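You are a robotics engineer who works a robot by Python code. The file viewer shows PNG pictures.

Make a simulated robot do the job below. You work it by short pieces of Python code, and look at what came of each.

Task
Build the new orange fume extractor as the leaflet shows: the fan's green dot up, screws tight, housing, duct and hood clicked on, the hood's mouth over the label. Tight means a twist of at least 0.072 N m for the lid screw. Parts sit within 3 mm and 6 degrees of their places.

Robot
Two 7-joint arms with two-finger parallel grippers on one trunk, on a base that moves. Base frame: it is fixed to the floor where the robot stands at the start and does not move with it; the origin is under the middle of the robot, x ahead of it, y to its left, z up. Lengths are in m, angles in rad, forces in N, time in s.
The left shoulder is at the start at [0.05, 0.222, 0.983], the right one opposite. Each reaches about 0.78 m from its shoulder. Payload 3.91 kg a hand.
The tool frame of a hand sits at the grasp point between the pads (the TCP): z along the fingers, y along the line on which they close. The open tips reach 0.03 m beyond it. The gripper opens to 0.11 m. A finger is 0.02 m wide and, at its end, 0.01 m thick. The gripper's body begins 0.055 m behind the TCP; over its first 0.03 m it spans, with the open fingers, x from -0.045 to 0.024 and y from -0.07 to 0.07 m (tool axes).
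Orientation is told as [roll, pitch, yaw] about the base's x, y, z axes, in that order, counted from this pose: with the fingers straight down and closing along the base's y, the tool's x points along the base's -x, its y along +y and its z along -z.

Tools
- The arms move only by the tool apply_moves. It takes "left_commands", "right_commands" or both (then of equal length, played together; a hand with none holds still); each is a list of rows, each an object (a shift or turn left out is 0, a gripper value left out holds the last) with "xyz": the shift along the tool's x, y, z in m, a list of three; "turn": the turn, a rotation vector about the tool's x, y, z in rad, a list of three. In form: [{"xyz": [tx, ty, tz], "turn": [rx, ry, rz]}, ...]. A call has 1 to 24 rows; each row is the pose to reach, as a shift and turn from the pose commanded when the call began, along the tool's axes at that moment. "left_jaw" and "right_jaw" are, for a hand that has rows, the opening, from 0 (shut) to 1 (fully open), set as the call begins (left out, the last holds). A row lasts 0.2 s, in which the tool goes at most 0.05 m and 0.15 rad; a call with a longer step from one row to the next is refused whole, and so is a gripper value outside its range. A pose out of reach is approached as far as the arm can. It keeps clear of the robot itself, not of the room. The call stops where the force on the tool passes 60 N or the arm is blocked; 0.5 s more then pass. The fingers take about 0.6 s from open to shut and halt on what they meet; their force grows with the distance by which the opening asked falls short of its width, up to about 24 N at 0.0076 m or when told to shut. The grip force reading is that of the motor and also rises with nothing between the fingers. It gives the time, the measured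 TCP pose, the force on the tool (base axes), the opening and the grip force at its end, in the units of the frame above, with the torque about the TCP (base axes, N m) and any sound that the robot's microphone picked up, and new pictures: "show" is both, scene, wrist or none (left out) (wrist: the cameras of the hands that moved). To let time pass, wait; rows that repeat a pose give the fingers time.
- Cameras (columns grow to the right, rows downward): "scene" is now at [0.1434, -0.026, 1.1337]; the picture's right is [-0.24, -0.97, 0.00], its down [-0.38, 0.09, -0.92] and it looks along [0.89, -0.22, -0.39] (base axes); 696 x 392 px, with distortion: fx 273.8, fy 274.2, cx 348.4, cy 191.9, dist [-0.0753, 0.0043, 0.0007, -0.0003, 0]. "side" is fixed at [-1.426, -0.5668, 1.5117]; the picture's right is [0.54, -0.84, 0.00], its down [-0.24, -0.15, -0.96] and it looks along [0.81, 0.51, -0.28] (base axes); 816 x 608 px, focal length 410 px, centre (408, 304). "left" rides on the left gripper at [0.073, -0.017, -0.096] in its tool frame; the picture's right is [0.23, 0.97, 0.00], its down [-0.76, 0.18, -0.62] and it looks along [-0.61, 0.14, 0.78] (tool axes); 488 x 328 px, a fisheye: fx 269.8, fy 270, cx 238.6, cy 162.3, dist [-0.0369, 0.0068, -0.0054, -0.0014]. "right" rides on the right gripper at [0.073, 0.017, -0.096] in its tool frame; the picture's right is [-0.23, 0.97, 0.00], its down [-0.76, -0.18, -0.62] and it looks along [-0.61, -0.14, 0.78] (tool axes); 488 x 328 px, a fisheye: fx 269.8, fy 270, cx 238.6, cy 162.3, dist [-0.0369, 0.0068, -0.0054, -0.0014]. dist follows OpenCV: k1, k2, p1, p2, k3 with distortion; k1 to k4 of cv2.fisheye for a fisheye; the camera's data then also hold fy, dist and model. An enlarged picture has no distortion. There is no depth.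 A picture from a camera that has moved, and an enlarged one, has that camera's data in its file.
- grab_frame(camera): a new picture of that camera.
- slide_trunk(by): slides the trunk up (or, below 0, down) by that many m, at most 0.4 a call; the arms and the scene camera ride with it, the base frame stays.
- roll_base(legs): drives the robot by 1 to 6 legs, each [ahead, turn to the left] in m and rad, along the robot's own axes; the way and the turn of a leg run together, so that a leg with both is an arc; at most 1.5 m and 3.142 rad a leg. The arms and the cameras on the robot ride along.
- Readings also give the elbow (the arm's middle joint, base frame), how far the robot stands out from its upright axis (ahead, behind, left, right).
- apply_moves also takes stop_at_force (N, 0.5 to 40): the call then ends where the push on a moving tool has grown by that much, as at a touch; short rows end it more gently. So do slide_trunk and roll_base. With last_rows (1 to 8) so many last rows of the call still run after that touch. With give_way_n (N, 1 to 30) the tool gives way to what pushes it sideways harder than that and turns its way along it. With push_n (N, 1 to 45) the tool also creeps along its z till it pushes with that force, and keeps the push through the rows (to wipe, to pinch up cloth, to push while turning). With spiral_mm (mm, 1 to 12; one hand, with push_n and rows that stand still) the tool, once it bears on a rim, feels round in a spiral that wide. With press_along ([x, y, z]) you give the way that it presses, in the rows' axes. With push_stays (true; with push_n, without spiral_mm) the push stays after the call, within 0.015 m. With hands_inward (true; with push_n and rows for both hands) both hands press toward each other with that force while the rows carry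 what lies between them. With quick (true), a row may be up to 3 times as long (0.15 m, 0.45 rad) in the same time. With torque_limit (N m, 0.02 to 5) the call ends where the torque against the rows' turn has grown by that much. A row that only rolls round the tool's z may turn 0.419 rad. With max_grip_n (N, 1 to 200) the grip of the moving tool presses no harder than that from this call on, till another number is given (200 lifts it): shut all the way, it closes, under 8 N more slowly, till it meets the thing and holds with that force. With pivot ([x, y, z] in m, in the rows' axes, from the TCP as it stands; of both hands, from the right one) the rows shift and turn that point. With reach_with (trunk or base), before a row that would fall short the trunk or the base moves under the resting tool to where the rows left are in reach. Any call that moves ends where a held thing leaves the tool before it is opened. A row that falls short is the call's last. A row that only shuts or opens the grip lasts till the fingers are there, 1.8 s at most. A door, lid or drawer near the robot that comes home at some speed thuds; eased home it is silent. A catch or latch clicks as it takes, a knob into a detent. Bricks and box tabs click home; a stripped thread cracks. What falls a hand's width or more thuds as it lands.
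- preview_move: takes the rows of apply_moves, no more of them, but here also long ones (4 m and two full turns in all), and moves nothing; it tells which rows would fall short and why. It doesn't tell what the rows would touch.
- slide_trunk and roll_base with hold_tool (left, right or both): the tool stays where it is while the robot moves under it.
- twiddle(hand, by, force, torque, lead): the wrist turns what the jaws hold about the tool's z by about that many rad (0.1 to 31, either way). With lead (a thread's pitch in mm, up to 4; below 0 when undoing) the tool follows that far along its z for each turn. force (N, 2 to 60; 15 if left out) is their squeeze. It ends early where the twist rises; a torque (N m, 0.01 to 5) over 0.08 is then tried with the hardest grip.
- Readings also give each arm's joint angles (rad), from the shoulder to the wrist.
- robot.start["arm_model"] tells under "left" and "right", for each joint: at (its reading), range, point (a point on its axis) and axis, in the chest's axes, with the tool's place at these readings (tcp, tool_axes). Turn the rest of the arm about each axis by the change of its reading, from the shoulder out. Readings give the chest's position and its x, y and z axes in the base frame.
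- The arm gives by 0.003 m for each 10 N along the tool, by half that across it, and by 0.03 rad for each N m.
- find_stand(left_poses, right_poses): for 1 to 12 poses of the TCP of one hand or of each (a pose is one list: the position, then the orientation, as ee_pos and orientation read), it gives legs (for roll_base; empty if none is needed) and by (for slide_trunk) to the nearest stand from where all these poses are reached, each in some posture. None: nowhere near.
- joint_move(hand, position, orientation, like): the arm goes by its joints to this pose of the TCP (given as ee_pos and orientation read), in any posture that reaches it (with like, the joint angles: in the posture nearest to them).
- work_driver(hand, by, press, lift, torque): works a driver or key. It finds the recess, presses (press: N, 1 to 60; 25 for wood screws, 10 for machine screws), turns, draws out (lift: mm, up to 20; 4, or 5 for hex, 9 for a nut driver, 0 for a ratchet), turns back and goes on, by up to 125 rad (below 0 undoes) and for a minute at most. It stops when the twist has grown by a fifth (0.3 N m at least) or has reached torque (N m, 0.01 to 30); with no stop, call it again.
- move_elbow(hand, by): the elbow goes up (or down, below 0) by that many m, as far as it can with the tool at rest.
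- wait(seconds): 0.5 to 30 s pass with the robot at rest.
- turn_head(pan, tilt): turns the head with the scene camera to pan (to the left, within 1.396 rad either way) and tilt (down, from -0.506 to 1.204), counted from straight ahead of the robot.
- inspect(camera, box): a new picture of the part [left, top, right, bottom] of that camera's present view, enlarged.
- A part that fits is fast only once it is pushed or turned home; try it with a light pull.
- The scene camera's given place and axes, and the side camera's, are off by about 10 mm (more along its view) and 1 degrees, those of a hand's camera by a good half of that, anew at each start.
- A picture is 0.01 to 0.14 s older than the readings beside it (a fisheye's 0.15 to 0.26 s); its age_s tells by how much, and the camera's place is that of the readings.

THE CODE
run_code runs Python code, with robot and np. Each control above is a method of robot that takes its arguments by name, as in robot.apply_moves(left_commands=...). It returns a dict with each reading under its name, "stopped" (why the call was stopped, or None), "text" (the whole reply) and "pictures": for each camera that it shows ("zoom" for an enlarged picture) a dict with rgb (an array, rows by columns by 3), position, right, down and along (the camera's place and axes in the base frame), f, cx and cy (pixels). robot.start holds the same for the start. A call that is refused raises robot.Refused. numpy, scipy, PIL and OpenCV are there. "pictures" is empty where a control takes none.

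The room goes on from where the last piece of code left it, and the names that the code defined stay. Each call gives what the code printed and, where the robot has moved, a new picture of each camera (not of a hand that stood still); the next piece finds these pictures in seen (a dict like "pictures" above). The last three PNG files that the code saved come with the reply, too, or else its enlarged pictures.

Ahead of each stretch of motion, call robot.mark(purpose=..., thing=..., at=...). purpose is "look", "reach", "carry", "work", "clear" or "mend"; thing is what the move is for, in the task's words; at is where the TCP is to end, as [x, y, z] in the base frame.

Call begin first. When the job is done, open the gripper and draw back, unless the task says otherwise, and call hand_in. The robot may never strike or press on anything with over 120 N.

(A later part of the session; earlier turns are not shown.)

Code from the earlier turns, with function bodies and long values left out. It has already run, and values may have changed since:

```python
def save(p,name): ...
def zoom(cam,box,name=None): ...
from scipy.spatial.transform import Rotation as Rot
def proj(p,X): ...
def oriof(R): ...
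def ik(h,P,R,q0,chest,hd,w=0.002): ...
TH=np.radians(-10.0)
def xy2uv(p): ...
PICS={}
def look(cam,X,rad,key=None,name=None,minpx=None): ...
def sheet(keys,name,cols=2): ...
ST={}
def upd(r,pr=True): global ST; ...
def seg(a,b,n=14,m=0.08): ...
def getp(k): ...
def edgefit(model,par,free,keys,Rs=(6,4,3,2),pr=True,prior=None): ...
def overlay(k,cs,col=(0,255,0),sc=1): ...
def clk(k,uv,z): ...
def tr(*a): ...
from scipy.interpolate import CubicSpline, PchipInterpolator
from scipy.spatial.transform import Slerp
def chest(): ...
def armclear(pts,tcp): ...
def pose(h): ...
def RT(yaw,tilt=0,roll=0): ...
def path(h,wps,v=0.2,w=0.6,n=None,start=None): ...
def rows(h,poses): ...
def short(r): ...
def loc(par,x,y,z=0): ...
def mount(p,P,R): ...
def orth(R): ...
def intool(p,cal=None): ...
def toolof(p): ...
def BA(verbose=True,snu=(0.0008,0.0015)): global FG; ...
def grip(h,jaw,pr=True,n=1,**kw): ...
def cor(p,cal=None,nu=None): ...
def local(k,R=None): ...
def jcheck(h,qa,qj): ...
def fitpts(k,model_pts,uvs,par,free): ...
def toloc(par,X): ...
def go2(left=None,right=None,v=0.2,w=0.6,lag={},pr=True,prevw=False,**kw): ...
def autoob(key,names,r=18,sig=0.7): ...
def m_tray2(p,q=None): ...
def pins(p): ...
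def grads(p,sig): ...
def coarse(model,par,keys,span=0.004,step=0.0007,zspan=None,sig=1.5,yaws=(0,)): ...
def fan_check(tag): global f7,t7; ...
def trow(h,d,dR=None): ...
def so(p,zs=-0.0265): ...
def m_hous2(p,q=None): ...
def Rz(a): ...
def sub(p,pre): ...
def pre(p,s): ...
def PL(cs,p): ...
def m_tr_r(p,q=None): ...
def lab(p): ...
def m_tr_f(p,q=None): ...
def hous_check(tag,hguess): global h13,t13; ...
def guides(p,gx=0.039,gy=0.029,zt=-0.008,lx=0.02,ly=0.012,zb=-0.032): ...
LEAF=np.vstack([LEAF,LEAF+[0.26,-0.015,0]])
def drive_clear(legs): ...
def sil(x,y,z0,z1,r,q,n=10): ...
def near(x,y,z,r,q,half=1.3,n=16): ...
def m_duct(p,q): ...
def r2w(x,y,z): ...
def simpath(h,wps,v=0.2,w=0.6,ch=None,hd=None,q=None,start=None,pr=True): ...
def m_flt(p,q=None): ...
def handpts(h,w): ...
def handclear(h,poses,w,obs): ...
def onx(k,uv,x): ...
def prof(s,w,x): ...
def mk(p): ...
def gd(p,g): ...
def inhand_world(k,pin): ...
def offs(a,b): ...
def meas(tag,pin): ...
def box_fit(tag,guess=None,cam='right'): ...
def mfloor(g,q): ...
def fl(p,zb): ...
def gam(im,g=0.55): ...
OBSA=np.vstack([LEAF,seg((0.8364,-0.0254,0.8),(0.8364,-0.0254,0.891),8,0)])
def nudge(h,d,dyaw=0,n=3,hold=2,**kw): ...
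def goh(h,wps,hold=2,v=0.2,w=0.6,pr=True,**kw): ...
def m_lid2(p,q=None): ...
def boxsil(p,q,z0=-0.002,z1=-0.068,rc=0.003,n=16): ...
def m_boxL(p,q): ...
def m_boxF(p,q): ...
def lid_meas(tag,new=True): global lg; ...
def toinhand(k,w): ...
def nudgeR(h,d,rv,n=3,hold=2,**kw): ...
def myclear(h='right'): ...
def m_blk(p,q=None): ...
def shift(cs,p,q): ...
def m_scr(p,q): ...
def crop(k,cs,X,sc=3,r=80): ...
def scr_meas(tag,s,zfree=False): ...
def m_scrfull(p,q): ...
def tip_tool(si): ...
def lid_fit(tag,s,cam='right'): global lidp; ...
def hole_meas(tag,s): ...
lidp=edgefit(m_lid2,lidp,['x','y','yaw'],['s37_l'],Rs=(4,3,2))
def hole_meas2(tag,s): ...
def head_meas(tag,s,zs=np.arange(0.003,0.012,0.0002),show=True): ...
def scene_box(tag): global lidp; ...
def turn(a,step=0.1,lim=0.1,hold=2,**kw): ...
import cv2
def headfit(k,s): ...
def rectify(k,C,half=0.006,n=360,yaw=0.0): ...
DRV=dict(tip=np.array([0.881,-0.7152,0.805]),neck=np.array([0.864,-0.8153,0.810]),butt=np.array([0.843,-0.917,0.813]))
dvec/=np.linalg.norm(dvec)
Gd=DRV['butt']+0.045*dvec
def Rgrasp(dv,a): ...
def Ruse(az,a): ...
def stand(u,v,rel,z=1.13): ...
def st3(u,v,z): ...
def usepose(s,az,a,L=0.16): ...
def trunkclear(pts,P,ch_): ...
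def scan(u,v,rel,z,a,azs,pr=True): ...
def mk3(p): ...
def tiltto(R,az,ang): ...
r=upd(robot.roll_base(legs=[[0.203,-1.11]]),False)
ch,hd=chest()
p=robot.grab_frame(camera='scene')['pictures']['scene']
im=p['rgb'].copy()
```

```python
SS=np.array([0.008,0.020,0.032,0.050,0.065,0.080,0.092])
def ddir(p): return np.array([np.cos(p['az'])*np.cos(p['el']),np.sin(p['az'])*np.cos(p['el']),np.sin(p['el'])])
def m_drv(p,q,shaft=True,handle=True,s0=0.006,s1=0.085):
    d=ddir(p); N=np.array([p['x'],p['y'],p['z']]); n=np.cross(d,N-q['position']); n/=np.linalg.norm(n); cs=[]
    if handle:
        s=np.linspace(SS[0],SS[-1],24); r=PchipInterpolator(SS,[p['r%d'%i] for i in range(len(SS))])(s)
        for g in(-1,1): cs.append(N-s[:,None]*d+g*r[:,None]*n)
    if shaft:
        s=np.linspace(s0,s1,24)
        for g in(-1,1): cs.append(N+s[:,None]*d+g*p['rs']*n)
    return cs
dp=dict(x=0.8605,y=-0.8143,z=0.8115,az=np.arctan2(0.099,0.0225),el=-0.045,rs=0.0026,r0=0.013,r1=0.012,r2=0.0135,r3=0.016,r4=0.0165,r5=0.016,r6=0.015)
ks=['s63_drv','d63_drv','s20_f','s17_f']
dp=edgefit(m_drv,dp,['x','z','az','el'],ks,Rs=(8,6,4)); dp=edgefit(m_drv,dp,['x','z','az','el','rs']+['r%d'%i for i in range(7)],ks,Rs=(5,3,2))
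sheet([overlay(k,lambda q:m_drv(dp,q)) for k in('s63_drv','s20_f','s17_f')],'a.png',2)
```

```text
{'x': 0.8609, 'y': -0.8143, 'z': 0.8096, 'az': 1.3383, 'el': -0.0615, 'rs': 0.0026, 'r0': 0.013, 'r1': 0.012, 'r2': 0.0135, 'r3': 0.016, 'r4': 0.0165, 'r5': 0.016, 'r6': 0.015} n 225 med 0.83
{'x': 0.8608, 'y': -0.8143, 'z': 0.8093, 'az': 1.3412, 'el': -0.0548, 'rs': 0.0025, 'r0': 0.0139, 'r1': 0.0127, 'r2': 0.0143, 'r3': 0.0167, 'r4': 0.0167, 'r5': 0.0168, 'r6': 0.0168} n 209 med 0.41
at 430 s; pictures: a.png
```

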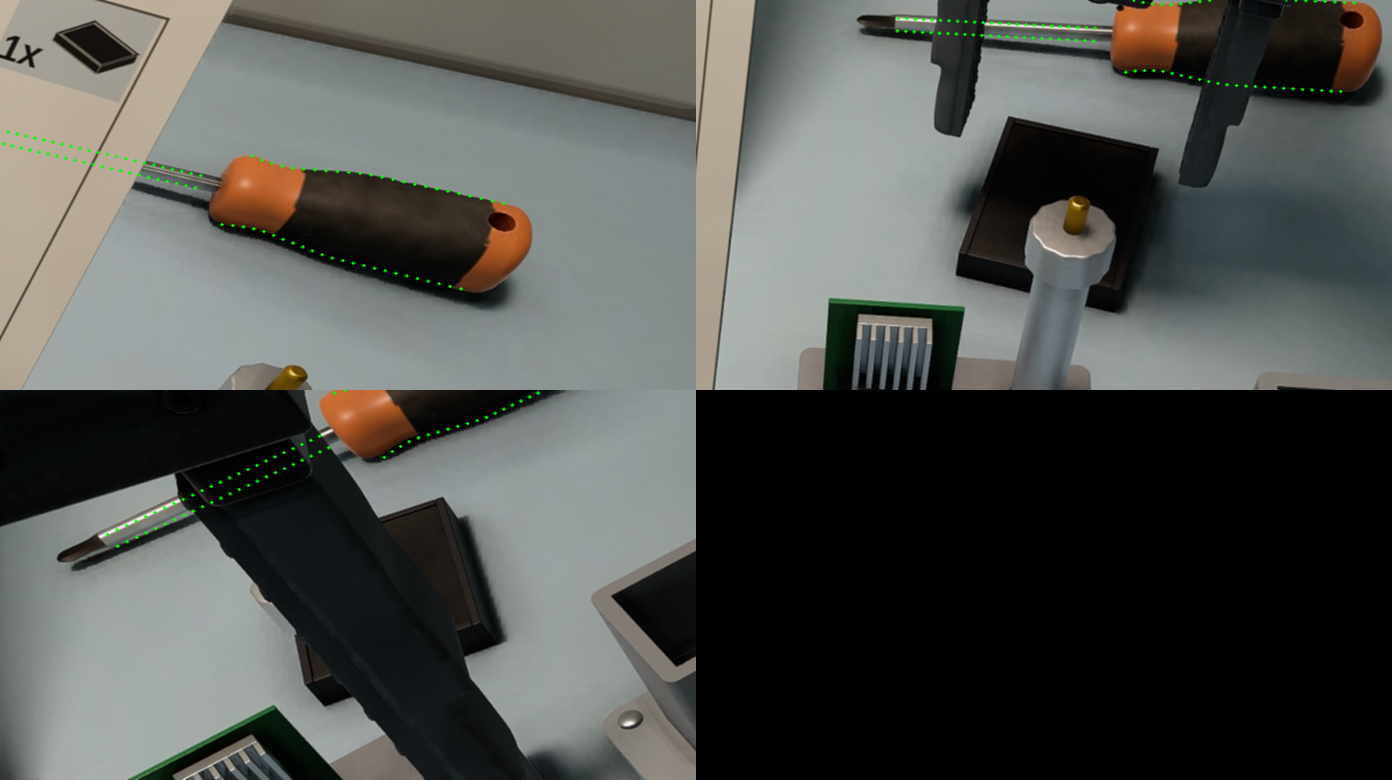

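```python
DP0=dict(dp)
d=ddir(dp); Gd=np.array([dp['x'],dp['y'],dp['z']])-0.060*d; Rg=Rgrasp(d,0.0); print(Gd,oriof(Rg))
Pg=Gd-0.019*Rg[:,2]; print(Pg)
PINS=np.vstack([seg((0.6512,-0.7411,0.8),(0.6512,-0.7411,0.918),8,0),seg((0.585,-0.945,0.8),(0.585,-0.945,0.892),6,0)]); OBSB=np.vstack([OBSA,PINS])
P,R=pose('right'); sl=Slerp([0,1],Rot.from_matrix([R,Rg])); Ri=lambda t:sl(t).as_matrix()
wpsD=[(np.array([0.60,-0.63,1.145]),Ri(0.35)),(np.array([0.70,-0.81,1.09]),Ri(0.75)),(np.array([0.80,-0.868,0.965]),Ri(0.95)),(Pg+[-0.003,0,0.06],Rg)]
q=simpath('right',wpsD); print(q.round(2)); print(handclear('right',path('right',wpsD),0.055,OBSB))
q2=simpath('right',[(Pg,Rg)],q=q,start=wpsD[-1]); print(q2.round(2))
print(robot.preview_move(right_commands=rows('right',path('right',wpsD+[(Pg,Rg)],v=0.22,w=0.7)))['text'])
```

```text
[ 0.8472 -0.8726  0.8126] [0.     0.0548 1.3412]
[ 0.8474 -0.8716  0.8316]
[[ 0.     0.202 -1.083  1.204  0.142  1.442]
 [ 0.     0.201 -1.096  1.205  0.138  1.498]
 [ 0.     0.199 -1.111  1.205  0.133  1.555]
 [ 0.     0.196 -1.128  1.204  0.126  1.612]
 [ 0.     0.192 -1.145  1.203  0.119  1.667]
 [ 0.     0.188 -1.162  1.201  0.111  1.718]
 [ 0.     0.182 -1.18   1.198  0.104  1.766]
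 [ 0.     0.175 -1.197  1.195  0.096  1.811]
 [ 0.     0.167 -1.213  1.191  0.089  1.849]
 [ 0.     0.158 -1.23   1.186  0.086  1.876]
 [ 0.     0.149 -1.245  1.18   0.09   1.893]
 [ 0.     0.141 -1.257  1.174  0.102  1.904]
 [ 0.     0.133 -1.267  1.168  0.119  1.913]
 [ 0.     0.129 -1.272  1.164  0.139  1.925]
 [ 0.     0.127 -1.274  1.16   0.159  1.944]
 [ 0.     0.129 -1.273  1.158  0.179  1.964]
 [ 0.     0.132 -1.27   1.154  0.201  1.97 ]
 [ 0.     0.138 -1.264  1.148  0.223  1.974]
 [ 0.     0.147 -1.254  1.142  0.223  1.982]
 [ 0.     0.157 -1.24   1.135  0.221  1.995]
 [ 0.     0.167 -1.224  1.128  0.216  1.999]
 [ 0.     0.176 -1.208  1.12   0.212  1.979]
 [ 0.     0.185 -1.189  1.112  0.207  1.952]
 [ 0.     0.192 -1.169  1.104  0.202  1.915]]
[ 1.43  0.84 -1.47  0.69 -1.68  1.51  1.92]
[0.1   0.096 0.092 0.087 0.081 0.075 0.068 0.063 0.06  0.055 0.052 0.065 0.091 0.119 0.141 0.151 0.15  0.146 0.148 0.152 0.147 0.146 0.149 0.154]
[[ 0.     0.194 -1.16   1.091  0.201  1.888]
 [ 0.     0.196 -1.145  1.077  0.202  1.843]]
[ 1.32  0.75 -1.46  0.53 -1.66  1.39  1.84]
every row is in reach
at 430 s; pictures: scene, side
```

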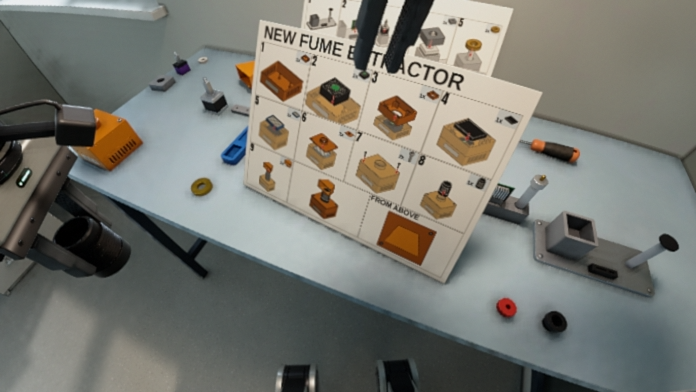

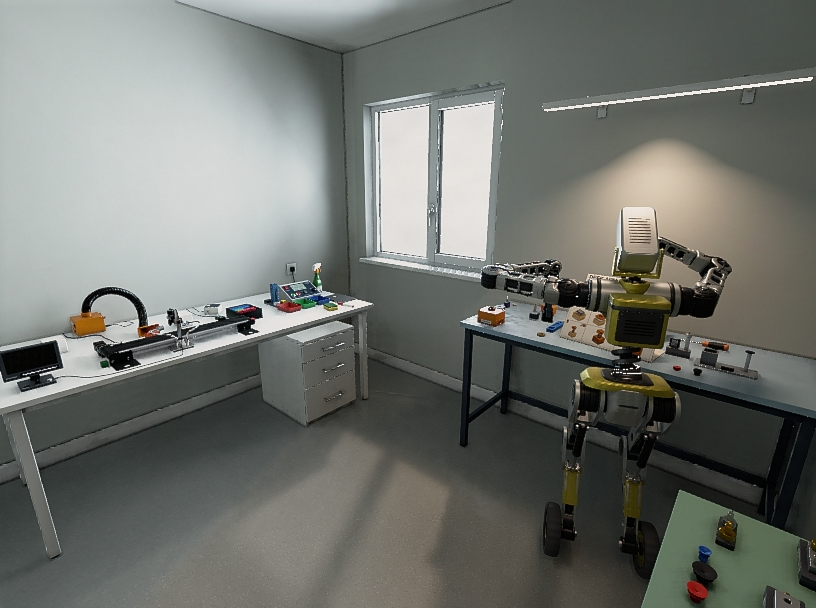

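```python
robot.mark(purpose='reach',thing='screwdriver',at=list(Pg))
wpsD[-1]=(Pg+[-0.002,0,0.055],Rg)
ps=path('right',wpsD,v=0.22,w=0.7); print(len(ps)); ps=ps+[ps[-1]]*min(2,24-len(ps))
r=upd(robot.apply_moves(right_commands=rows('right',ps),right_jaw=0.47),False); short(r); print(myclear())
look('right',Gd,0.06,'r64_drv'); look('scene',Gd,0.075,'s64_drv')
dq=edgefit(lambda p,q:m_drv(p,q,shaft=False),dp,['x','az'],['r64_drv'],Rs=(10,6,4,3))
sheet([overlay('r64_drv',lambda q:m_drv(dq,q)),'s64_drv'],'a.png')
```

```text
21
t 434.4 stopped: None
  > right joints allow a turn about the tool's z of: [1.047, -4.887]
  > stops so far: 2
  left [0.3775, -0.1936, 1.0028] [0.005, -0.002, 1.956] F [0.4, 0.6, -0.2] T [0.01, -0.02, -0.03] w 0.0455 g 23.8 
     q [2.187, 1.424, -1.927, 2.485, -1.311, 1.662, -0.387] el [0.1659, -0.0005, 1.1627]
  right [0.8438, -0.8706, 0.8849] [0.005, 0.054, 1.344] F [0.4, 0.6, -0.3] T [0.03, 0.05, -0.01] w 0.0523 g 0.0 
     q [1.463, 0.836, -1.595, 0.688, -1.588, 1.471, 1.915] el [0.5603, -0.8714, 1.1081]
  chest [0.1957, -0.5254, 1.1322]
0.2020422635535162
{'x': 0.8597, 'y': -0.8143, 'z': 0.8093, 'az': 1.3379, 'el': -0.0548, 'rs': 0.0025, 'r0': 0.0139, 'r1': 0.0127, 'r2': 0.0143, 'r3': 0.0167, 'r4': 0.0167, 'r5': 0.0168, 'r6': 0.0168} n 46 med 0.9
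at 434 s; pictures: scene, right, side, a.png
```

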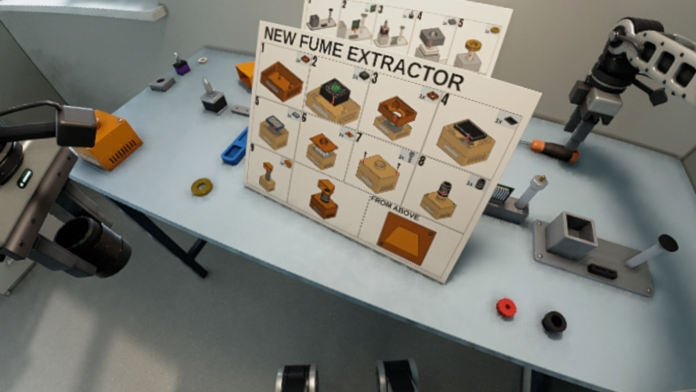

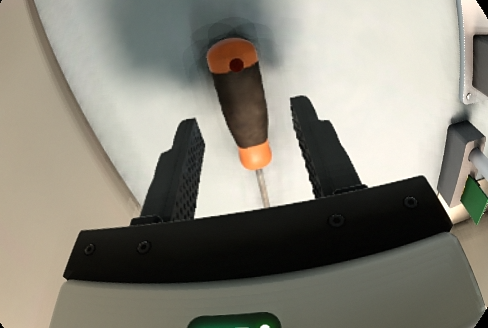

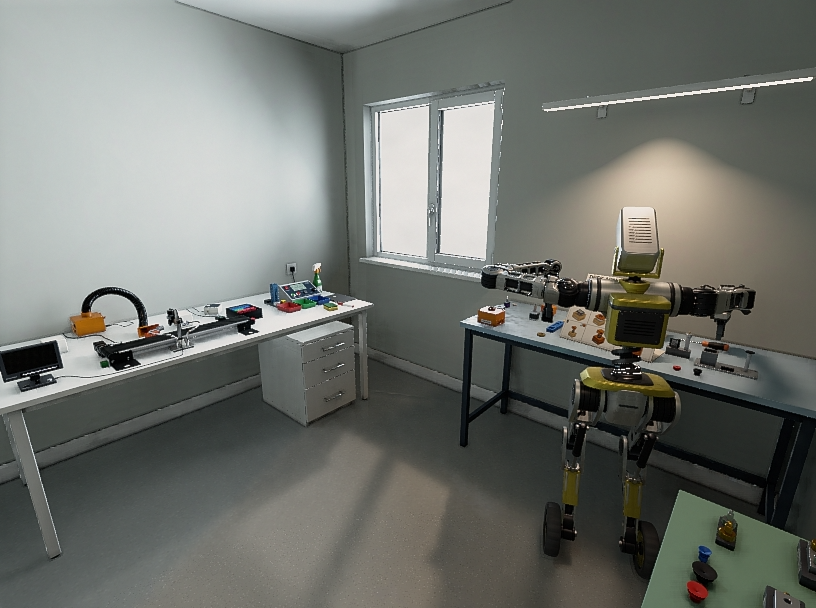

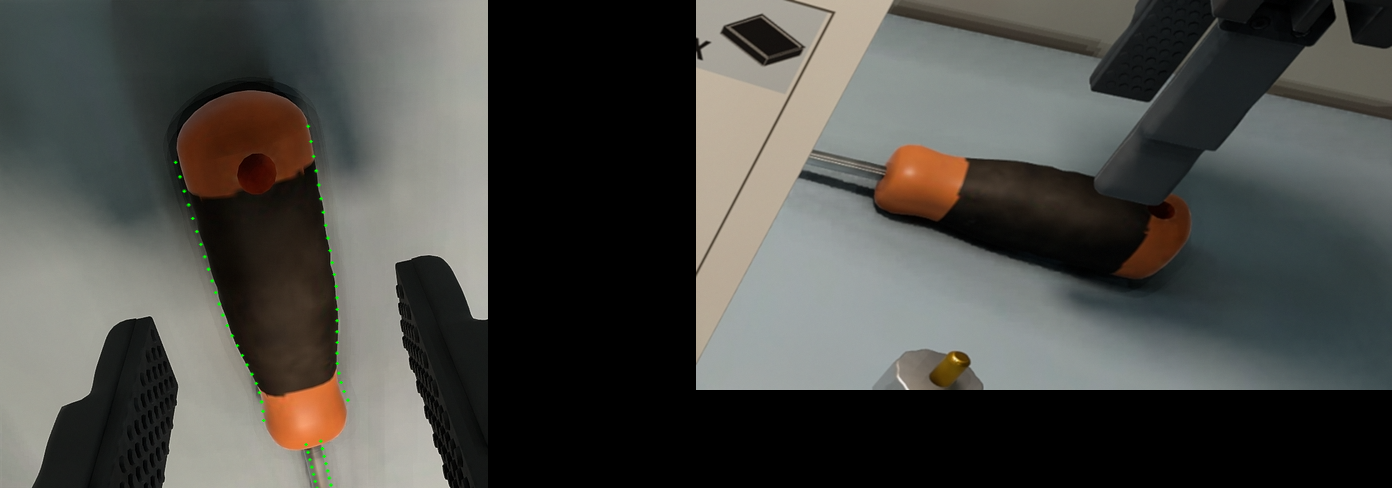

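```python
Pt,Rt=toolof('r64_drv'); d=ddir(dq); G2=np.array([dq['x'],dq['y'],dq['z']])-0.060*d
mv=G2-0.0195*Rt[:,2]-Pt; print(mv,Pt)
r=nudge('right',mv+[0,0,0.006],dyaw=dq['az']-oriof(Rt)[2],n=4,hold=0)
rw=[trow('right',[0,0,-0.003*(i+1)]) for i in range(2)]
r=upd(robot.apply_moves(right_commands=rw+rw[-1:],stop_at_force=4),False); short(r)
look('right',G2,0.06,'r65_drv'); look('scene',Gd,0.075,'s65_drv'); sheet([overlay('r65_drv',lambda q:m_drv(dq,q)),'s65_drv'],'a.png')
```

```text
[ 0.0023 -0.0001 -0.0532] [ 0.8439 -0.8714  0.8853]
t 436.5 stopped: None
  > right joints allow a turn about the tool's z of: [1.047, -4.712]
  > stops so far: 2
  left [0.3776, -0.1937, 1.0028] [0.007, 0.0, 1.957] F [-0.4, -0.5, -1.2] T [-0.01, -0.01, 0.0] w 0.0455 g 23.8 
     q [2.187, 1.424, -1.927, 2.485, -1.311, 1.662, -0.387] el [0.1646, -0.0002, 1.1613]
  right [0.8465, -0.8727, 0.834] [0.002, 0.057, 1.333] F [-0.8, 0.7, -0.8] T [-0.02, 0.03, -0.01] w 0.0523 g 0.0 
     q [1.358, 0.756, -1.585, 0.539, -1.567, 1.374, 1.855] el [0.5672, -0.8538, 1.084]
  chest [0.1957, -0.5254, 1.1322]
at 436 s; pictures: scene, right, side, a.png
```

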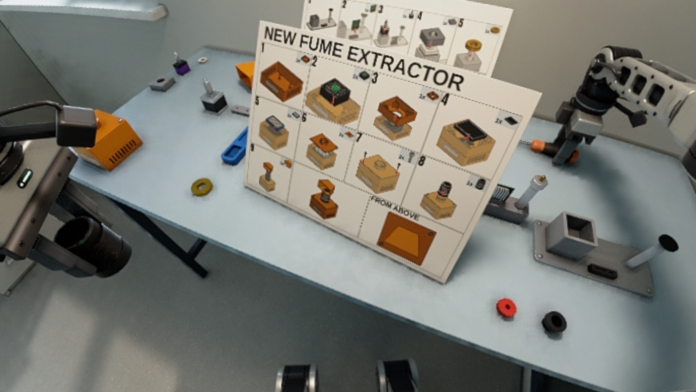

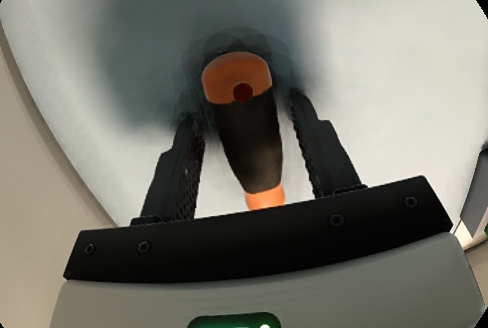

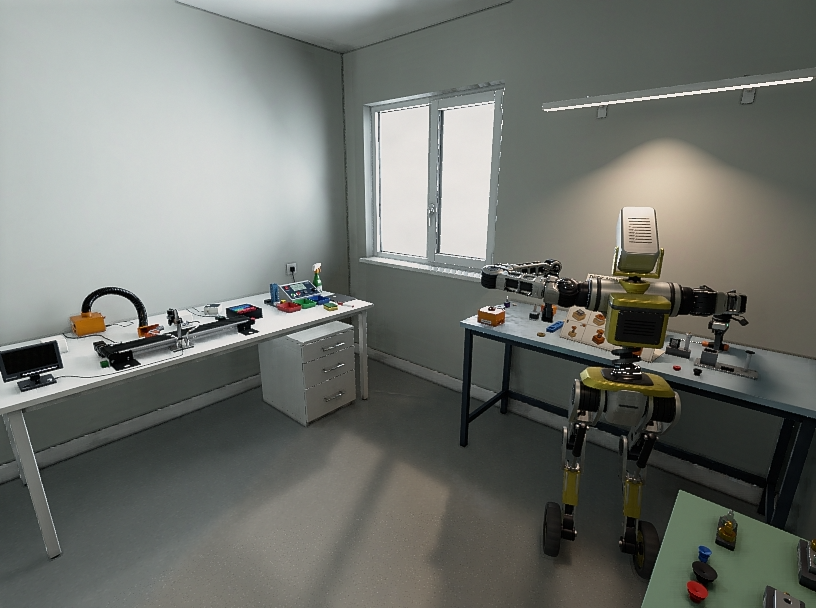

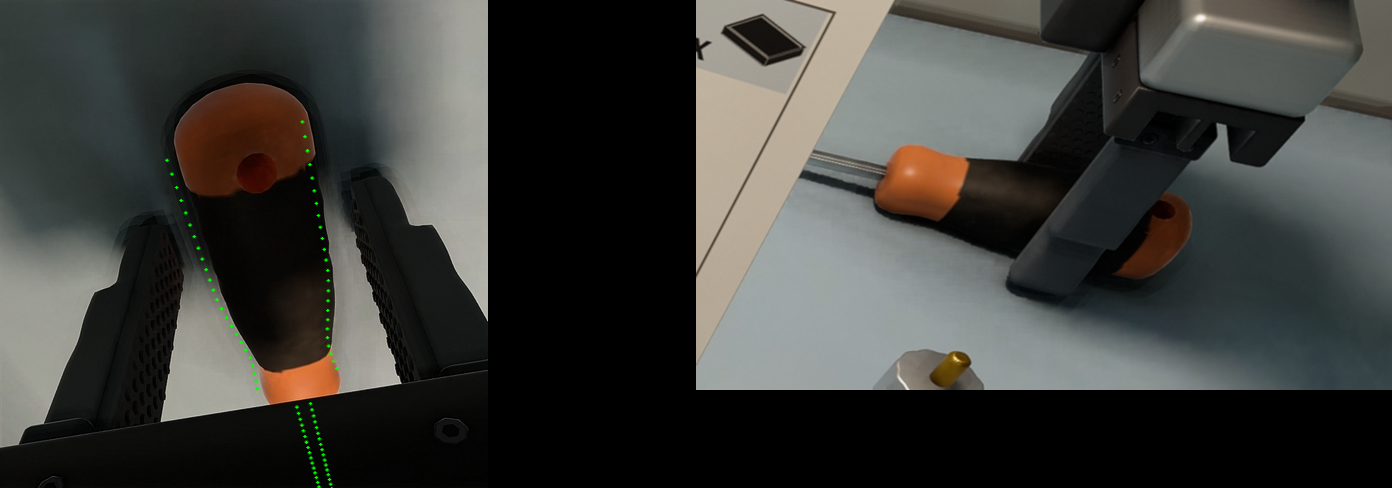

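```python
r=grip('right',0.0,n=4); print(r['right_mean force'])
PUT=pose('right'); PUTq=list(ST['right_joint angles']); PUTch=chest()
robot.mark(purpose='carry',thing='screwdriver',at=[0.674,0.104,1.03])
P,R=pose('right')
r=goh('right',[(P+[-0.004,0,0.03],R),(P+[-0.03,-0.012,0.09],R)],hold=2,v=0.15); print(r['right_mean force'])
P,R=pose('right'); look('right',P+0.019*R[:,2],0.06,'r66_drv'); look('scene',P+0.019*R[:,2]-0.05*R[:,0],0.1,'s66_drv'); sheet(['r66_drv','s66_drv'],'a.png')
```

```text
t 437.6 stopped: None
  > right joints allow a turn about the tool's z of: [1.047, -4.712]
  > stops so far: 2
  left [0.3777, -0.1936, 1.0028] [0.007, 0.0, 1.957] F [0.1, -1.1, -0.5] T [0.01, 0.03, 0.01] w 0.0455 g 23.9 
     q [2.187, 1.424, -1.927, 2.485, -1.311, 1.662, -0.387] el [0.1646, -0.0002, 1.1613]
  right [0.8467, -0.8742, 0.8328] [0.002, 0.059, 1.333] F [-0.2, 0.4, 0.0] T [0.01, 0.0, 0.01] w 0.033 g 23.8 
     q [1.358, 0.756, -1.585, 0.538, -1.567, 1.374, 1.855] el [0.5668, -0.8519, 1.0848]
  chest [0.1958, -0.5253, 1.1322]
[-0.06, 0.16, 0.27]
t 438.9 stopped: None
  > right joints allow a turn about the tool's z of: [0.873, -4.887]
  > stops so far: 2
  left [0.3778, -0.1936, 1.0027] [0.007, 0.0, 1.957] F [-0.2, -0.2, 0.8] T [0.02, -0.01, 0.01] w 0.0455 g 24.1 
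     q [2.187, 1.424, -1.927, 2.485, -1.311, 1.662, -0.387] el [0.1646, -0.0002, 1.1613]
  right [0.8151, -0.8853, 0.9239] [0.004, 0.059, 1.333] F [-0.5, -0.7, -0.9] T [-0.02, -0.03, -0.01] w 0.033 g 23.9 
     q [1.536, 1.009, -1.581, 0.96, -1.614, 1.553, 2.019] el [0.5335, -0.9131, 1.1241]
  chest [0.196, -0.5253, 1.1322]
[-0.26, 0.32, -0.48]
at 439 s; pictures: scene, right, side, a.png
```

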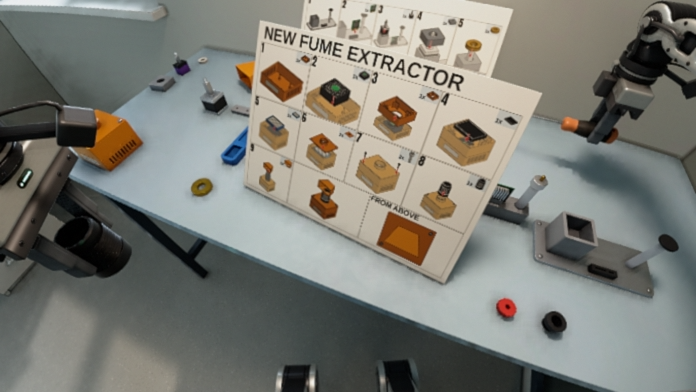

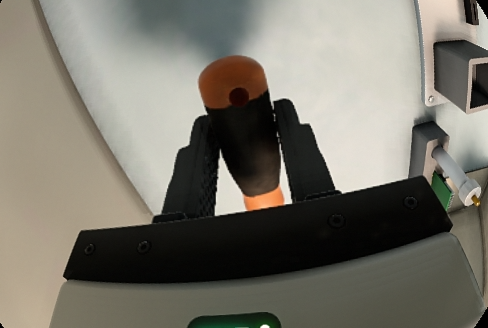

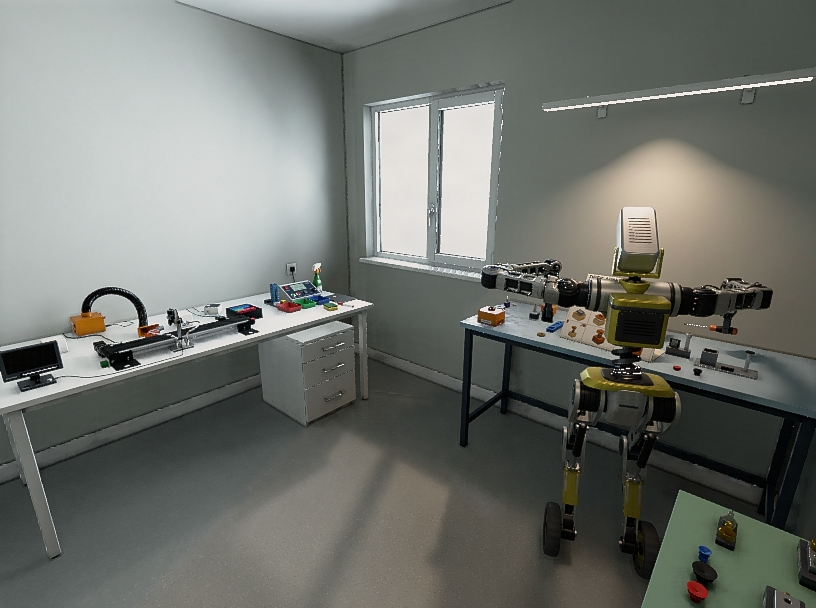

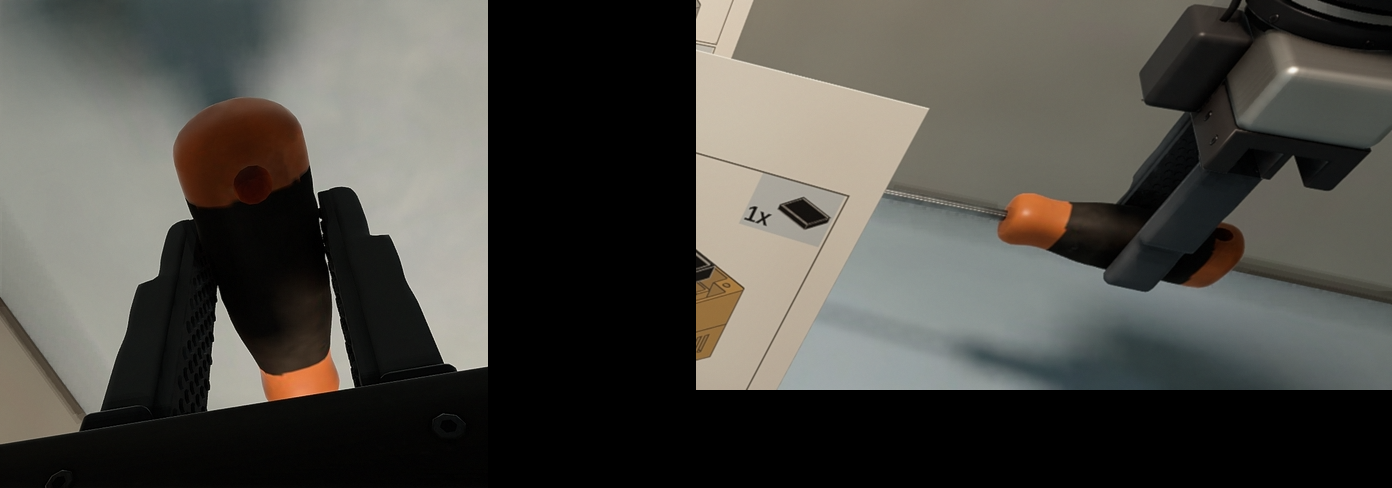

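```python
def Ror(az,phi): return Ruse(az,np.pi/2-phi)
DPTS=np.array([(x,0,0.019) for x in np.linspace(-0.162,0.045,12)])
def drvclear(poses,obs): return np.array([np.linalg.norm((DPTS@R.T+P)[:,None]-obs[None],axis=2).min() for P,R in poses]).round(3)
ch,hd=chest(); P,R=pose('right'); az0=np.arctan2(R[1,0],R[0,0]); print(az0)
Ptr=r2w(0.45,-0.10,1.27); print(Ptr,xy2uv(Ptr))
wpsT=[(np.array([0.765,-0.88,1.05]),Ror(az0+0.45,0.15)),(np.array([0.73,-0.80,1.19]),Ror(az0+1.45,0.75)),(Ptr,Ror(hd+0.75,np.pi/2))]
ps=path('right',wpsT,v=0.25,w=0.72); print(len(ps))
q=np.array(ST['right_joint angles'])
for Pp,Rr in ps:
    q,e,pts=ik('right',Pp,Rr,q,ch,hd); print(round(e,4),q.round(2),xy2uv(pts[3]).round(2),pts[3][2].round(2),round(armclear(pts,Pp),3))
print(handclear('right',ps,0.033,OBSB)); print(drvclear(ps,OBSB))
```

```text
-1.8085926535897934
[ 0.6566 -0.5066  1.27  ] [ 0.2243 -0.7906]
27
0.0 [ 1.59  1.05 -1.58  1.05 -1.63  1.61  1.99] [ 0.17 -1.23] 1.13 0.229
0.0 [ 1.64  1.1  -1.57  1.14 -1.65  1.67  1.95] [ 0.16 -1.24] 1.14 0.233
0.0 [ 1.7   1.13 -1.56  1.22 -1.67  1.74  1.9 ] [ 0.15 -1.25] 1.15 0.239
0.0 [ 1.76  1.15 -1.55  1.29 -1.68  1.81  1.83] [ 0.15 -1.25] 1.16 0.244
0.0 [ 1.8   1.16 -1.54  1.33 -1.7   1.86  1.74] [ 0.14 -1.25] 1.16 0.248
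0.0 [ 1.85  1.18 -1.53  1.41 -1.74  1.88  1.69] [ 0.14 -1.26] 1.17 0.251
0.0 [ 1.89  1.2  -1.52  1.49 -1.77  1.9   1.62] [ 0.14 -1.26] 1.17 0.248
0.0 [ 1.92  1.21 -1.51  1.56 -1.81  1.91  1.56] [ 0.13 -1.27] 1.18 0.244
0.0 [ 1.96  1.21 -1.5   1.63 -1.84  1.91  1.49] [ 0.13 -1.27] 1.18 0.24
0.0 [ 1.98  1.22 -1.49  1.7  -1.87  1.91  1.41] [ 0.13 -1.27] 1.18 0.236
0.0 [ 2.01  1.22 -1.48  1.76 -1.9   1.89  1.34] [ 0.13 -1.27] 1.19 0.231
0.0 [ 2.03  1.22 -1.47  1.83 -1.92  1.87  1.26] [ 0.12 -1.27] 1.19 0.226
0.0 [ 2.05  1.23 -1.46  1.89 -1.94  1.84  1.19] [ 0.12 -1.27] 1.19 0.221
0.0 [ 2.07  1.25 -1.44  1.95 -1.94  1.79  1.12] [ 0.12 -1.28] 1.19 0.215
0.0 [ 2.07  1.28 -1.41  2.02 -1.92  1.7   1.09] [ 0.11 -1.29] 1.19 0.209
0.0 [ 2.08  1.31 -1.38  2.07 -1.9   1.6   1.06] [ 0.11 -1.29] 1.18 0.203
0.0 [ 2.07  1.33 -1.36  2.12 -1.88  1.49  1.03] [ 0.1 -1.3] 1.18 0.198
0.0 [ 2.07  1.34 -1.34  2.16 -1.87  1.38  1.  ] [ 0.1 -1.3] 1.18 0.195
0.0 [ 2.05  1.35 -1.33  2.2  -1.87  1.27  0.98] [ 0.1 -1.3] 1.18 0.193
0.0 [ 2.04  1.34 -1.33  2.22 -1.88  1.16  0.97] [ 0.1 -1.3] 1.18 0.194
0.0 [ 2.02  1.33 -1.32  2.24 -1.9   1.05  0.96] [ 0.1  -1.29] 1.18 0.197
0.0 [ 1.99  1.31 -1.32  2.26 -1.93  0.94  0.95] [ 0.11 -1.29] 1.18 0.199
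0.0 [ 1.97  1.27 -1.33  2.26 -1.97  0.84  0.95] [ 0.12 -1.28] 1.18 0.202
0.0 [ 1.94  1.23 -1.33  2.26 -2.02  0.75  0.95] [ 0.13 -1.27] 1.18 0.204
0.0 [ 1.91  1.19 -1.33  2.25 -2.08  0.67  0.95] [ 0.13 -1.26] 1.18 0.207
0.0 [ 1.87  1.14 -1.33  2.24 -2.14  0.6   0.96] [ 0.14 -1.25] 1.18 0.209
0.0 [ 1.84  1.1  -1.33  2.22 -2.19  0.54  0.96] [ 0.15 -1.24] 1.18 0.21
[0.15  0.159 0.17  0.169 0.17  0.173 0.179 0.187 0.194 0.188 0.178 0.17  0.163 0.159 0.159 0.162 0.165 0.169 0.169 0.168 0.166 0.164 0.163 0.163 0.164 0.164
 0.164]
[0.081 0.082 0.096 0.12  0.121 0.116 0.105 0.098 0.095 0.096 0.099 0.103 0.108 0.11  0.101 0.09  0.076 0.059 0.043 0.033 0.034 0.036 0.04  0.042 0.044 0.047
 0.05 ]
at 439 s; pictures: none, as the robot has not moved
```

```python
Ptr=r2w(0.44,-0.12,1.285)
wpsT=[(np.array([0.765,-0.885,1.06]),Ror(az0+0.5,0.2)),(np.array([0.725,-0.80,1.225]),Ror(az0+1.45,0.75)),(Ptr,Ror(hd+0.62,1.48))]
ps=path('right',wpsT,v=0.25,w=0.75); print(len(ps)); print(drvclear(ps,OBSB))
if len(ps)<=24:
    print(robot.preview_move(right_commands=rows('right',ps))['text'])
    if drvclear(ps,OBSB).min()>0.05:
        r=upd(robot.apply_moves(right_commands=rows('right',ps)),False); short(r); print(r['stands out'])
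```

```text
25
[0.081 0.082 0.096 0.12  0.118 0.118 0.11  0.104 0.103 0.105 0.108 0.113 0.118 0.113 0.104 0.093 0.079 0.067 0.058 0.057 0.059 0.06  0.061 0.063 0.064]
at 439 s; pictures: none, as the robot has not moved
```

```python
wpsT[-1]=(Ptr,Ror(hd+0.55,1.42))
ps=path('right',wpsT,v=0.27,w=0.8); print(len(ps)); print(drvclear(ps,OBSB))
if len(ps)<=24:
    t=robot.preview_move(right_commands=rows('right',ps))['text']; print(t)
    if drvclear(ps,OBSB).min()>0.05 and 'every row' in t:
        r=upd(robot.apply_moves(right_commands=rows('right',ps)),False); short(r); print(r['stands out'])
```

```text
25
[0.082 0.082 0.095 0.117 0.118 0.118 0.112 0.105 0.103 0.104 0.108 0.112 0.117 0.116 0.108 0.097 0.085 0.071 0.061 0.058 0.06  0.062 0.063 0.064 0.065]
at 439 s; pictures: none, as the robot has not moved
```

```python
ps=path('right',wpsT,v=0.27,w=0.8,n=24); pp=[pose('right')]+ps
st=np.array([(np.linalg.norm(b[0]-a[0]),Rot.from_matrix(a[1].T@b[1]).magnitude()) for a,b in zip(pp,pp[1:])]); print(st.max(0))
rw=rows('right',ps); rv=np.array([x['turn'] for x in rw]); print(np.linalg.norm(np.diff(rv,axis=0),axis=1).max(), np.linalg.norm(rv[-1]))
t=robot.preview_move(right_commands=rw)['text']; print(t)
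if st[:,1].max()<0.1499 and st[:,0].max()<0.0499 and 'every row' in t:
    r=upd(robot.apply_moves(right_commands=rw),False); short(r); print(r['stands out'])
```

```text
[0.0298 0.1465]
0.15145027510693232 2.7390619291703104
every row is in reach
t 444.2 stopped: None
  > right joints allow a turn about the tool's z of: [2.094, -4.363]
  > stops so far: 2
  left [0.3777, -0.1936, 1.0028] [0.007, 0.0, 1.957] F [-0.1, -0.5, 0.0] T [-0.01, -0.01, -0.01] w 0.0455 g 23.8 
     q [2.19, 1.422, -1.925, 2.484, -1.306, 1.663, -0.387] el [0.1629, 0.0004, 1.1643]
  right [0.6521, -0.5285, 1.2851] [-0.017, 1.424, -2.349] F [-0.2, 0.5, -1.5] T [-0.03, -0.02, 0.03] w 0.033 g 23.9 
     q [1.998, 1.059, -1.3, 2.234, -2.039, 0.897, 0.979] el [0.5075, -0.9335, 1.2023]
  chest [0.196, -0.5245, 1.1318]
[0.481, 0.293, 0.576, 0.535]
at 444 s; pictures: scene, right, side
```

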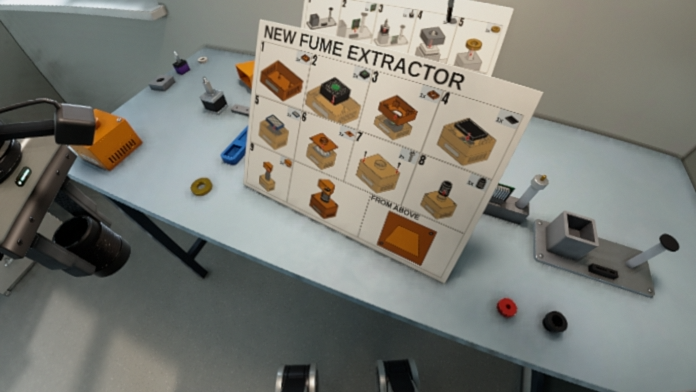

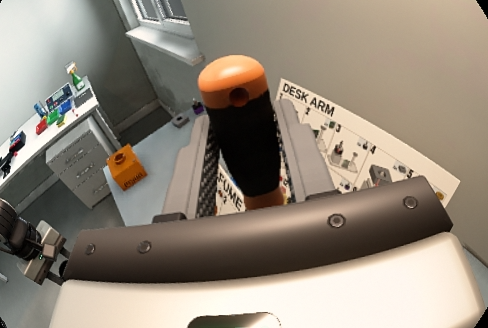

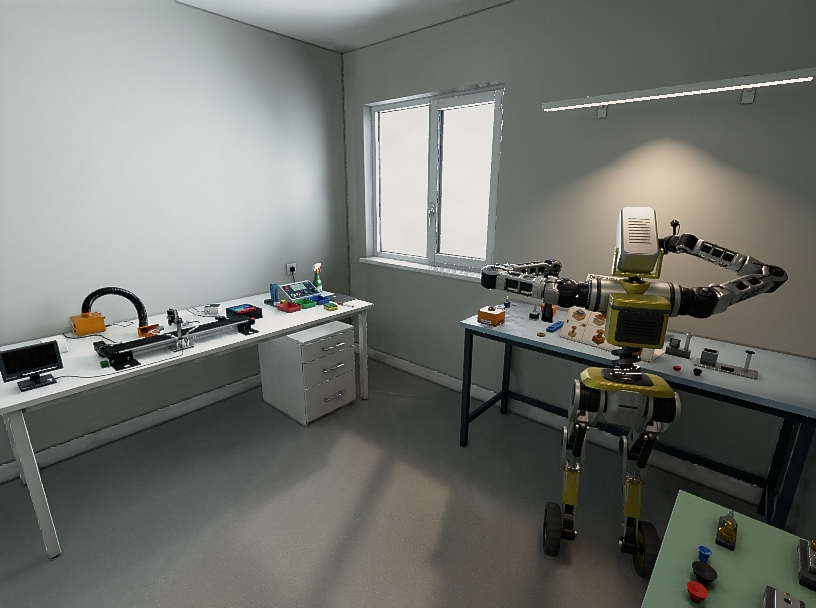

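```python
z=zoom('scene',[425,0,475,32]); z['cam']='scene'; PICS['s67_bit']=z; save(z,'a.png')
P,R=pose('right'); tipw=P+R@np.array([-0.162,0,0.019]); v=tipw-z['position']; print(tipw,np.degrees(np.arctan2(v[1],v[0])),np.degrees(np.arctan2(R[1,2],R[0,2])),np.linalg.norm(v),v[2])
save(overlay('s67_bit',[seg(tipw,tipw+0.02*R[:,0],11,0)]),'b.png')
im=np.hstack([cv2.resize(PICS['s20_f']['rgb'][0:50,150:230],None,fx=6,fy=6,interpolation=cv2.INTER_CUBIC),cv2.resize(PICS['s17_f']['rgb'][135:185,45:125],None,fx=6,fy=6,interpolation=cv2.INTER_CUBIC)])
save((255*(im/255.)**0.6).astype(np.uint8),'c.png')
```

```text
[ 0.6484 -0.5318  1.1221] -5.854340117943848 46.39682991146039 0.3514120974183325 -0.10933637232267479
at 444 s; pictures: a.png, b.png, c.png
```

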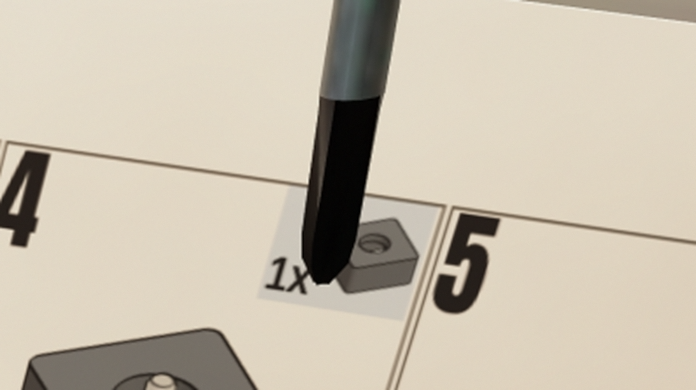

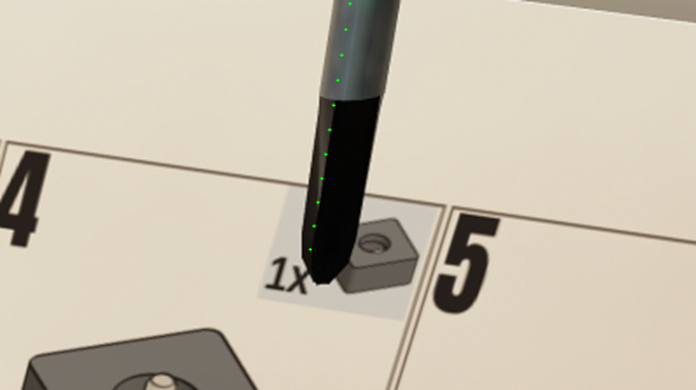

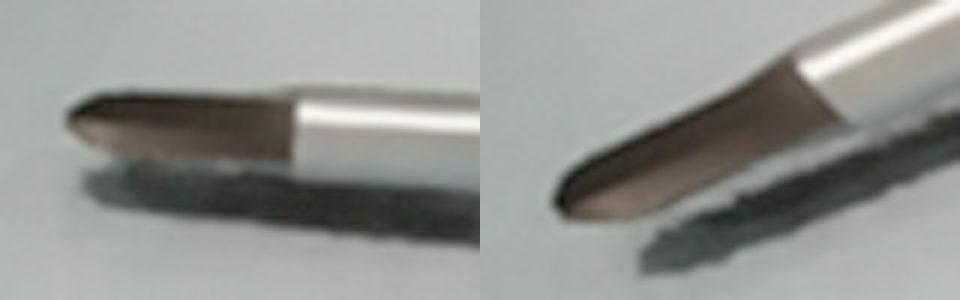

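```python
SH={s:loc(lidp,s*0.048,s*0.04)*[1,1,0]+[0,0,0.8725] for s in(1,-1)}
def usepose(s,az,up=0.0):
    R=Ruse(az,0); return SH[s]+[0,0,up]-R@np.array([-0.162,0,0.019]),R
q0=np.array(ST['right_joint angles'])
for st in((-0.40,-0.2,0.4),(-0.38,-0.27,0.3),(-0.40,-0.3,0.2),(-0.42,-0.3,0.35)):
    ch_=st3(st[0],st[1],1.132); hd_=TH+st[2]; print('stand',st)
    P0=ch_*[1,1,0]+Rz(hd_)@np.array([0.44,-0.12,1.285]); R0_=Ror(hd_+0.55,1.42); q=q0
    for Pp,Rr in path('right',[usepose(1,np.radians(75),0.01)],start=(P0,R0_)): q,e,pts=ik('right',Pp,Rr,q,ch_,hd_)
    for s in(1,-1):
        for az in(80,60,40,20):
            Pp,Rr=usepose(s,np.radians(az))
            q,e,pts=ik('right',Pp,Rr,q,ch_,hd_); print('  ',s,az,round(e,4),q.round(2),'elz',pts[3][2].round(2),round(armclear(pts,Pp),3),round(trunkclear(pts,Pp,ch_),2))
        if s==1:
            for az in(40,60,80): q,e,pts=ik('right',*usepose(1,np.radians(az),0.03),q,ch_,hd_)
HC=np.array([0.964,-0.079,0.845]); ql=np.array(ST['left_joint angles'])
for st in((-0.22,-0.42,-0.4),(-0.22,-0.5,-0.3),(-0.22,-0.4,-0.15),(-0.2,-0.45,0.0)):
    ch_=st3(st[0],st[1],1.132); hd_=TH+st[2]; print('stand',st)
    for nm,Pp,y in(('duct',np.array([0.6435,0.159,0.927]),1.4),('hood',HC,0.925),('put',np.array([0.6435,0.159,0.96]),1.38)):
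        q,e,pts=ik('left',Pp,RT(y),ql if nm!='hood' else np.array([1.5,0.8,-1.7,1.0,-1.5,1.3,1.0]),ch_,hd_); print('  ',nm,round(e,4),q.round(2),'el',xy2uv(pts[3]).round(2),pts[3][2].round(2),round(armclear(pts,Pp),3))
```

```text
stand (-0.4, -0.2, 0.4)
   1 80 0.0 [ 0.55  1.07 -0.56  1.71 -0.51  0.79 -1.42] elz 1.01 0.165 0.5
   1 60 0.0 [ 0.38  1.21 -0.53  2.02 -0.52  0.22 -1.41] elz 1.03 0.218 0.48
   1 40 0.0 [ 0.45  1.23 -0.71  2.25 -0.35 -0.4  -1.61] elz 1.04 0.271 0.43
   1 20 0.0 [ 0.49  1.   -0.79  2.36 -0.37 -0.98 -1.81] elz 0.99 0.277 0.37
   -1 80 0.0 [ 0.87  1.06 -1.06  2.   -0.41  0.32 -1.5 ] elz 1.04 0.243 0.46
   -1 60 0.0 [ 0.88  1.09 -1.18  2.25 -0.35 -0.28 -1.6 ] elz 1.04 0.27 0.39
   -1 40 0.0 [ 0.84  0.92 -1.22  2.39 -0.37 -0.89 -1.74] elz 1.01 0.25 0.33
   -1 20 0.0 [ 0.79  0.62 -1.25  2.37 -0.53 -1.44 -1.88] elz 0.96 0.232 0.28
stand (-0.38, -0.27, 0.3)
   1 80 0.0 [ 1.67  0.89 -2.04  1.68 -2.51 -0.62  0.86] elz 1.14 0.163 0.5
   1 60 0.0002 [ 1.77  0.93 -2.16  1.98 -1.39 -0.45 -0.22] elz 1.16 0.216 0.46
   1 40 0.0001 [ 1.9   0.76 -2.33  2.17 -0.6  -0.93 -0.83] elz 1.19 0.27 0.39
   1 20 0.0 [ 1.83  0.55 -2.23  2.21 -0.23 -1.43 -1.02] elz 1.19 0.282 0.34
   -1 80 0.0001 [ 1.94  0.51 -2.4   1.88 -1.55 -0.7   0.12] elz 1.22 0.264 0.43
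   -1 60 0.0001 [ 2.05  0.35 -2.49  2.1  -0.77 -0.98 -0.45] elz 1.25 0.315 0.37
   -1 40 0.0 [ 2.02  0.18 -2.39  2.19 -0.25 -1.35 -0.71] elz 1.25 0.341 0.3
   -1 20 0.0 [ 1.92  0.01 -2.21  2.11  0.13 -1.71 -0.84] elz 1.22 0.353 0.27
stand (-0.4, -0.3, 0.2)
   1 80 0.0 [ 1.64  0.61 -2.    1.44 -2.5  -0.68  0.93] elz 1.14 0.165 0.48
   1 60 0.0002 [ 1.66  0.68 -2.01  1.76 -1.47 -0.39 -0.1 ] elz 1.14 0.217 0.46
   1 40 0.0001 [ 1.85  0.51 -2.25  1.95 -0.57 -0.86 -0.75] elz 1.19 0.277 0.4
   1 20 0.0 [ 1.82  0.33 -2.18  1.99 -0.16 -1.31 -0.97] elz 1.19 0.309 0.35
   -1 80 0.0 [ 1.93  0.23 -2.41  1.63 -1.57 -0.77  0.3 ] elz 1.22 0.276 0.43
   -1 60 0.0001 [ 2.05  0.1  -2.48  1.87 -0.77 -0.94 -0.25] elz 1.25 0.33 0.38
   -1 40 0.0 [ 2.08 -0.06 -2.41  1.96 -0.19 -1.22 -0.54] elz 1.26 0.386 0.33
   -1 20 0.0 [ 2.02 -0.21 -2.27  1.89  0.23 -1.5  -0.72] elz 1.25 0.411 0.3
stand (-0.42, -0.3, 0.35)
   1 80 0.0 [ 0.81  0.69 -0.71  1.51 -0.86  0.75 -1.22] elz 0.98 0.161 0.46
   1 60 0.0002 [ 0.66  0.73 -0.67  1.83 -1.64  0.35 -0.49] elz 0.96 0.211 0.45
   1 40 0.0001 [ 0.35  0.22 -0.28  2.02 -2.64  0.7  -0.09] elz 0.86 0.275 0.33
   1 20 0.0241 [ 0.18 -0.4  -0.02  2.04 -2.86  0.69 -0.61] elz 0.87 0.318 0.16
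   -1 80 0.0 [ 0.48 -0.22  0.    1.71 -2.    1.32 -0.93] elz 0.88 0.282 0.26
   -1 60 0.0 [ 0.28 -0.38 -0.07  1.95 -2.41  1.11 -0.82] elz 0.87 0.333 0.18
   -1 40 0.0075 [ 0.14 -0.4  -0.28  2.03 -2.86  0.79 -0.54] elz 0.87 0.389 0.15
   -1 20 0.062 [ 0.02 -0.4  -0.31  1.97 -2.86  0.42 -0.64] elz 0.86 0.39 0.12
stand (-0.22, -0.42, -0.4)
   duct 0.008 [ 1.92  2.14 -1.88  2.51 -1.66  1.72 -0.77] el [-0.11  0.06] 1.08 0.386
   hood 0.0001 [ 1.44  0.64 -1.69  0.8  -1.51  1.35 -1.48] el [ 0.2  -0.18] 1.1 0.166
   put 0.0078 [ 2.01  2.12 -1.78  2.51 -1.53  1.86 -0.76] el [-0.1   0.06] 1.07 0.391
stand (-0.22, -0.5, -0.3)
   duct 0.0 [ 1.93  2.16 -1.85  2.35 -1.69  1.73 -1.05] el [-0.16 -0.02] 1.07 0.386
   hood 0.0002 [ 1.43  0.59 -1.68  0.65 -1.5   1.36 -1.68] el [ 0.18 -0.24] 1.09 0.166
   put 0.0 [ 2.01  2.14 -1.76  2.35 -1.61  1.87 -1.06] el [-0.15 -0.01] 1.07 0.391
stand (-0.22, -0.4, -0.15)
   duct 0.0 [ 2.02  1.54 -2.09  2.44 -1.62  1.51 -0.52] el [-0.06  0.1 ] 1.13 0.386
   hood 0.0181 [ 1.41  0.01 -1.67  0.14 -1.5   1.34 -1.75] el [ 0.15 -0.25] 1.08 0.166
   put 0.0 [ 2.1   1.54 -2.02  2.44 -1.5   1.61 -0.54] el [-0.07  0.1 ] 1.14 0.391
stand (-0.2, -0.45, 0.0)
   duct 0.0 [ 2.01  1.48 -2.09  2.35 -1.6   1.49 -0.71] el [-0.11  0.07] 1.14 0.386
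   hood 0.0219 [ 1.41 -0.07 -1.68  0.14 -1.51  1.33 -1.82] el [ 0.14 -0.27] 1.08 0.166
   put 0.0 [ 2.08  1.48 -2.03  2.35 -1.5   1.58 -0.73] el [-0.11  0.07] 1.15 0.391
at 444 s; pictures: none, as the robot has not moved
```

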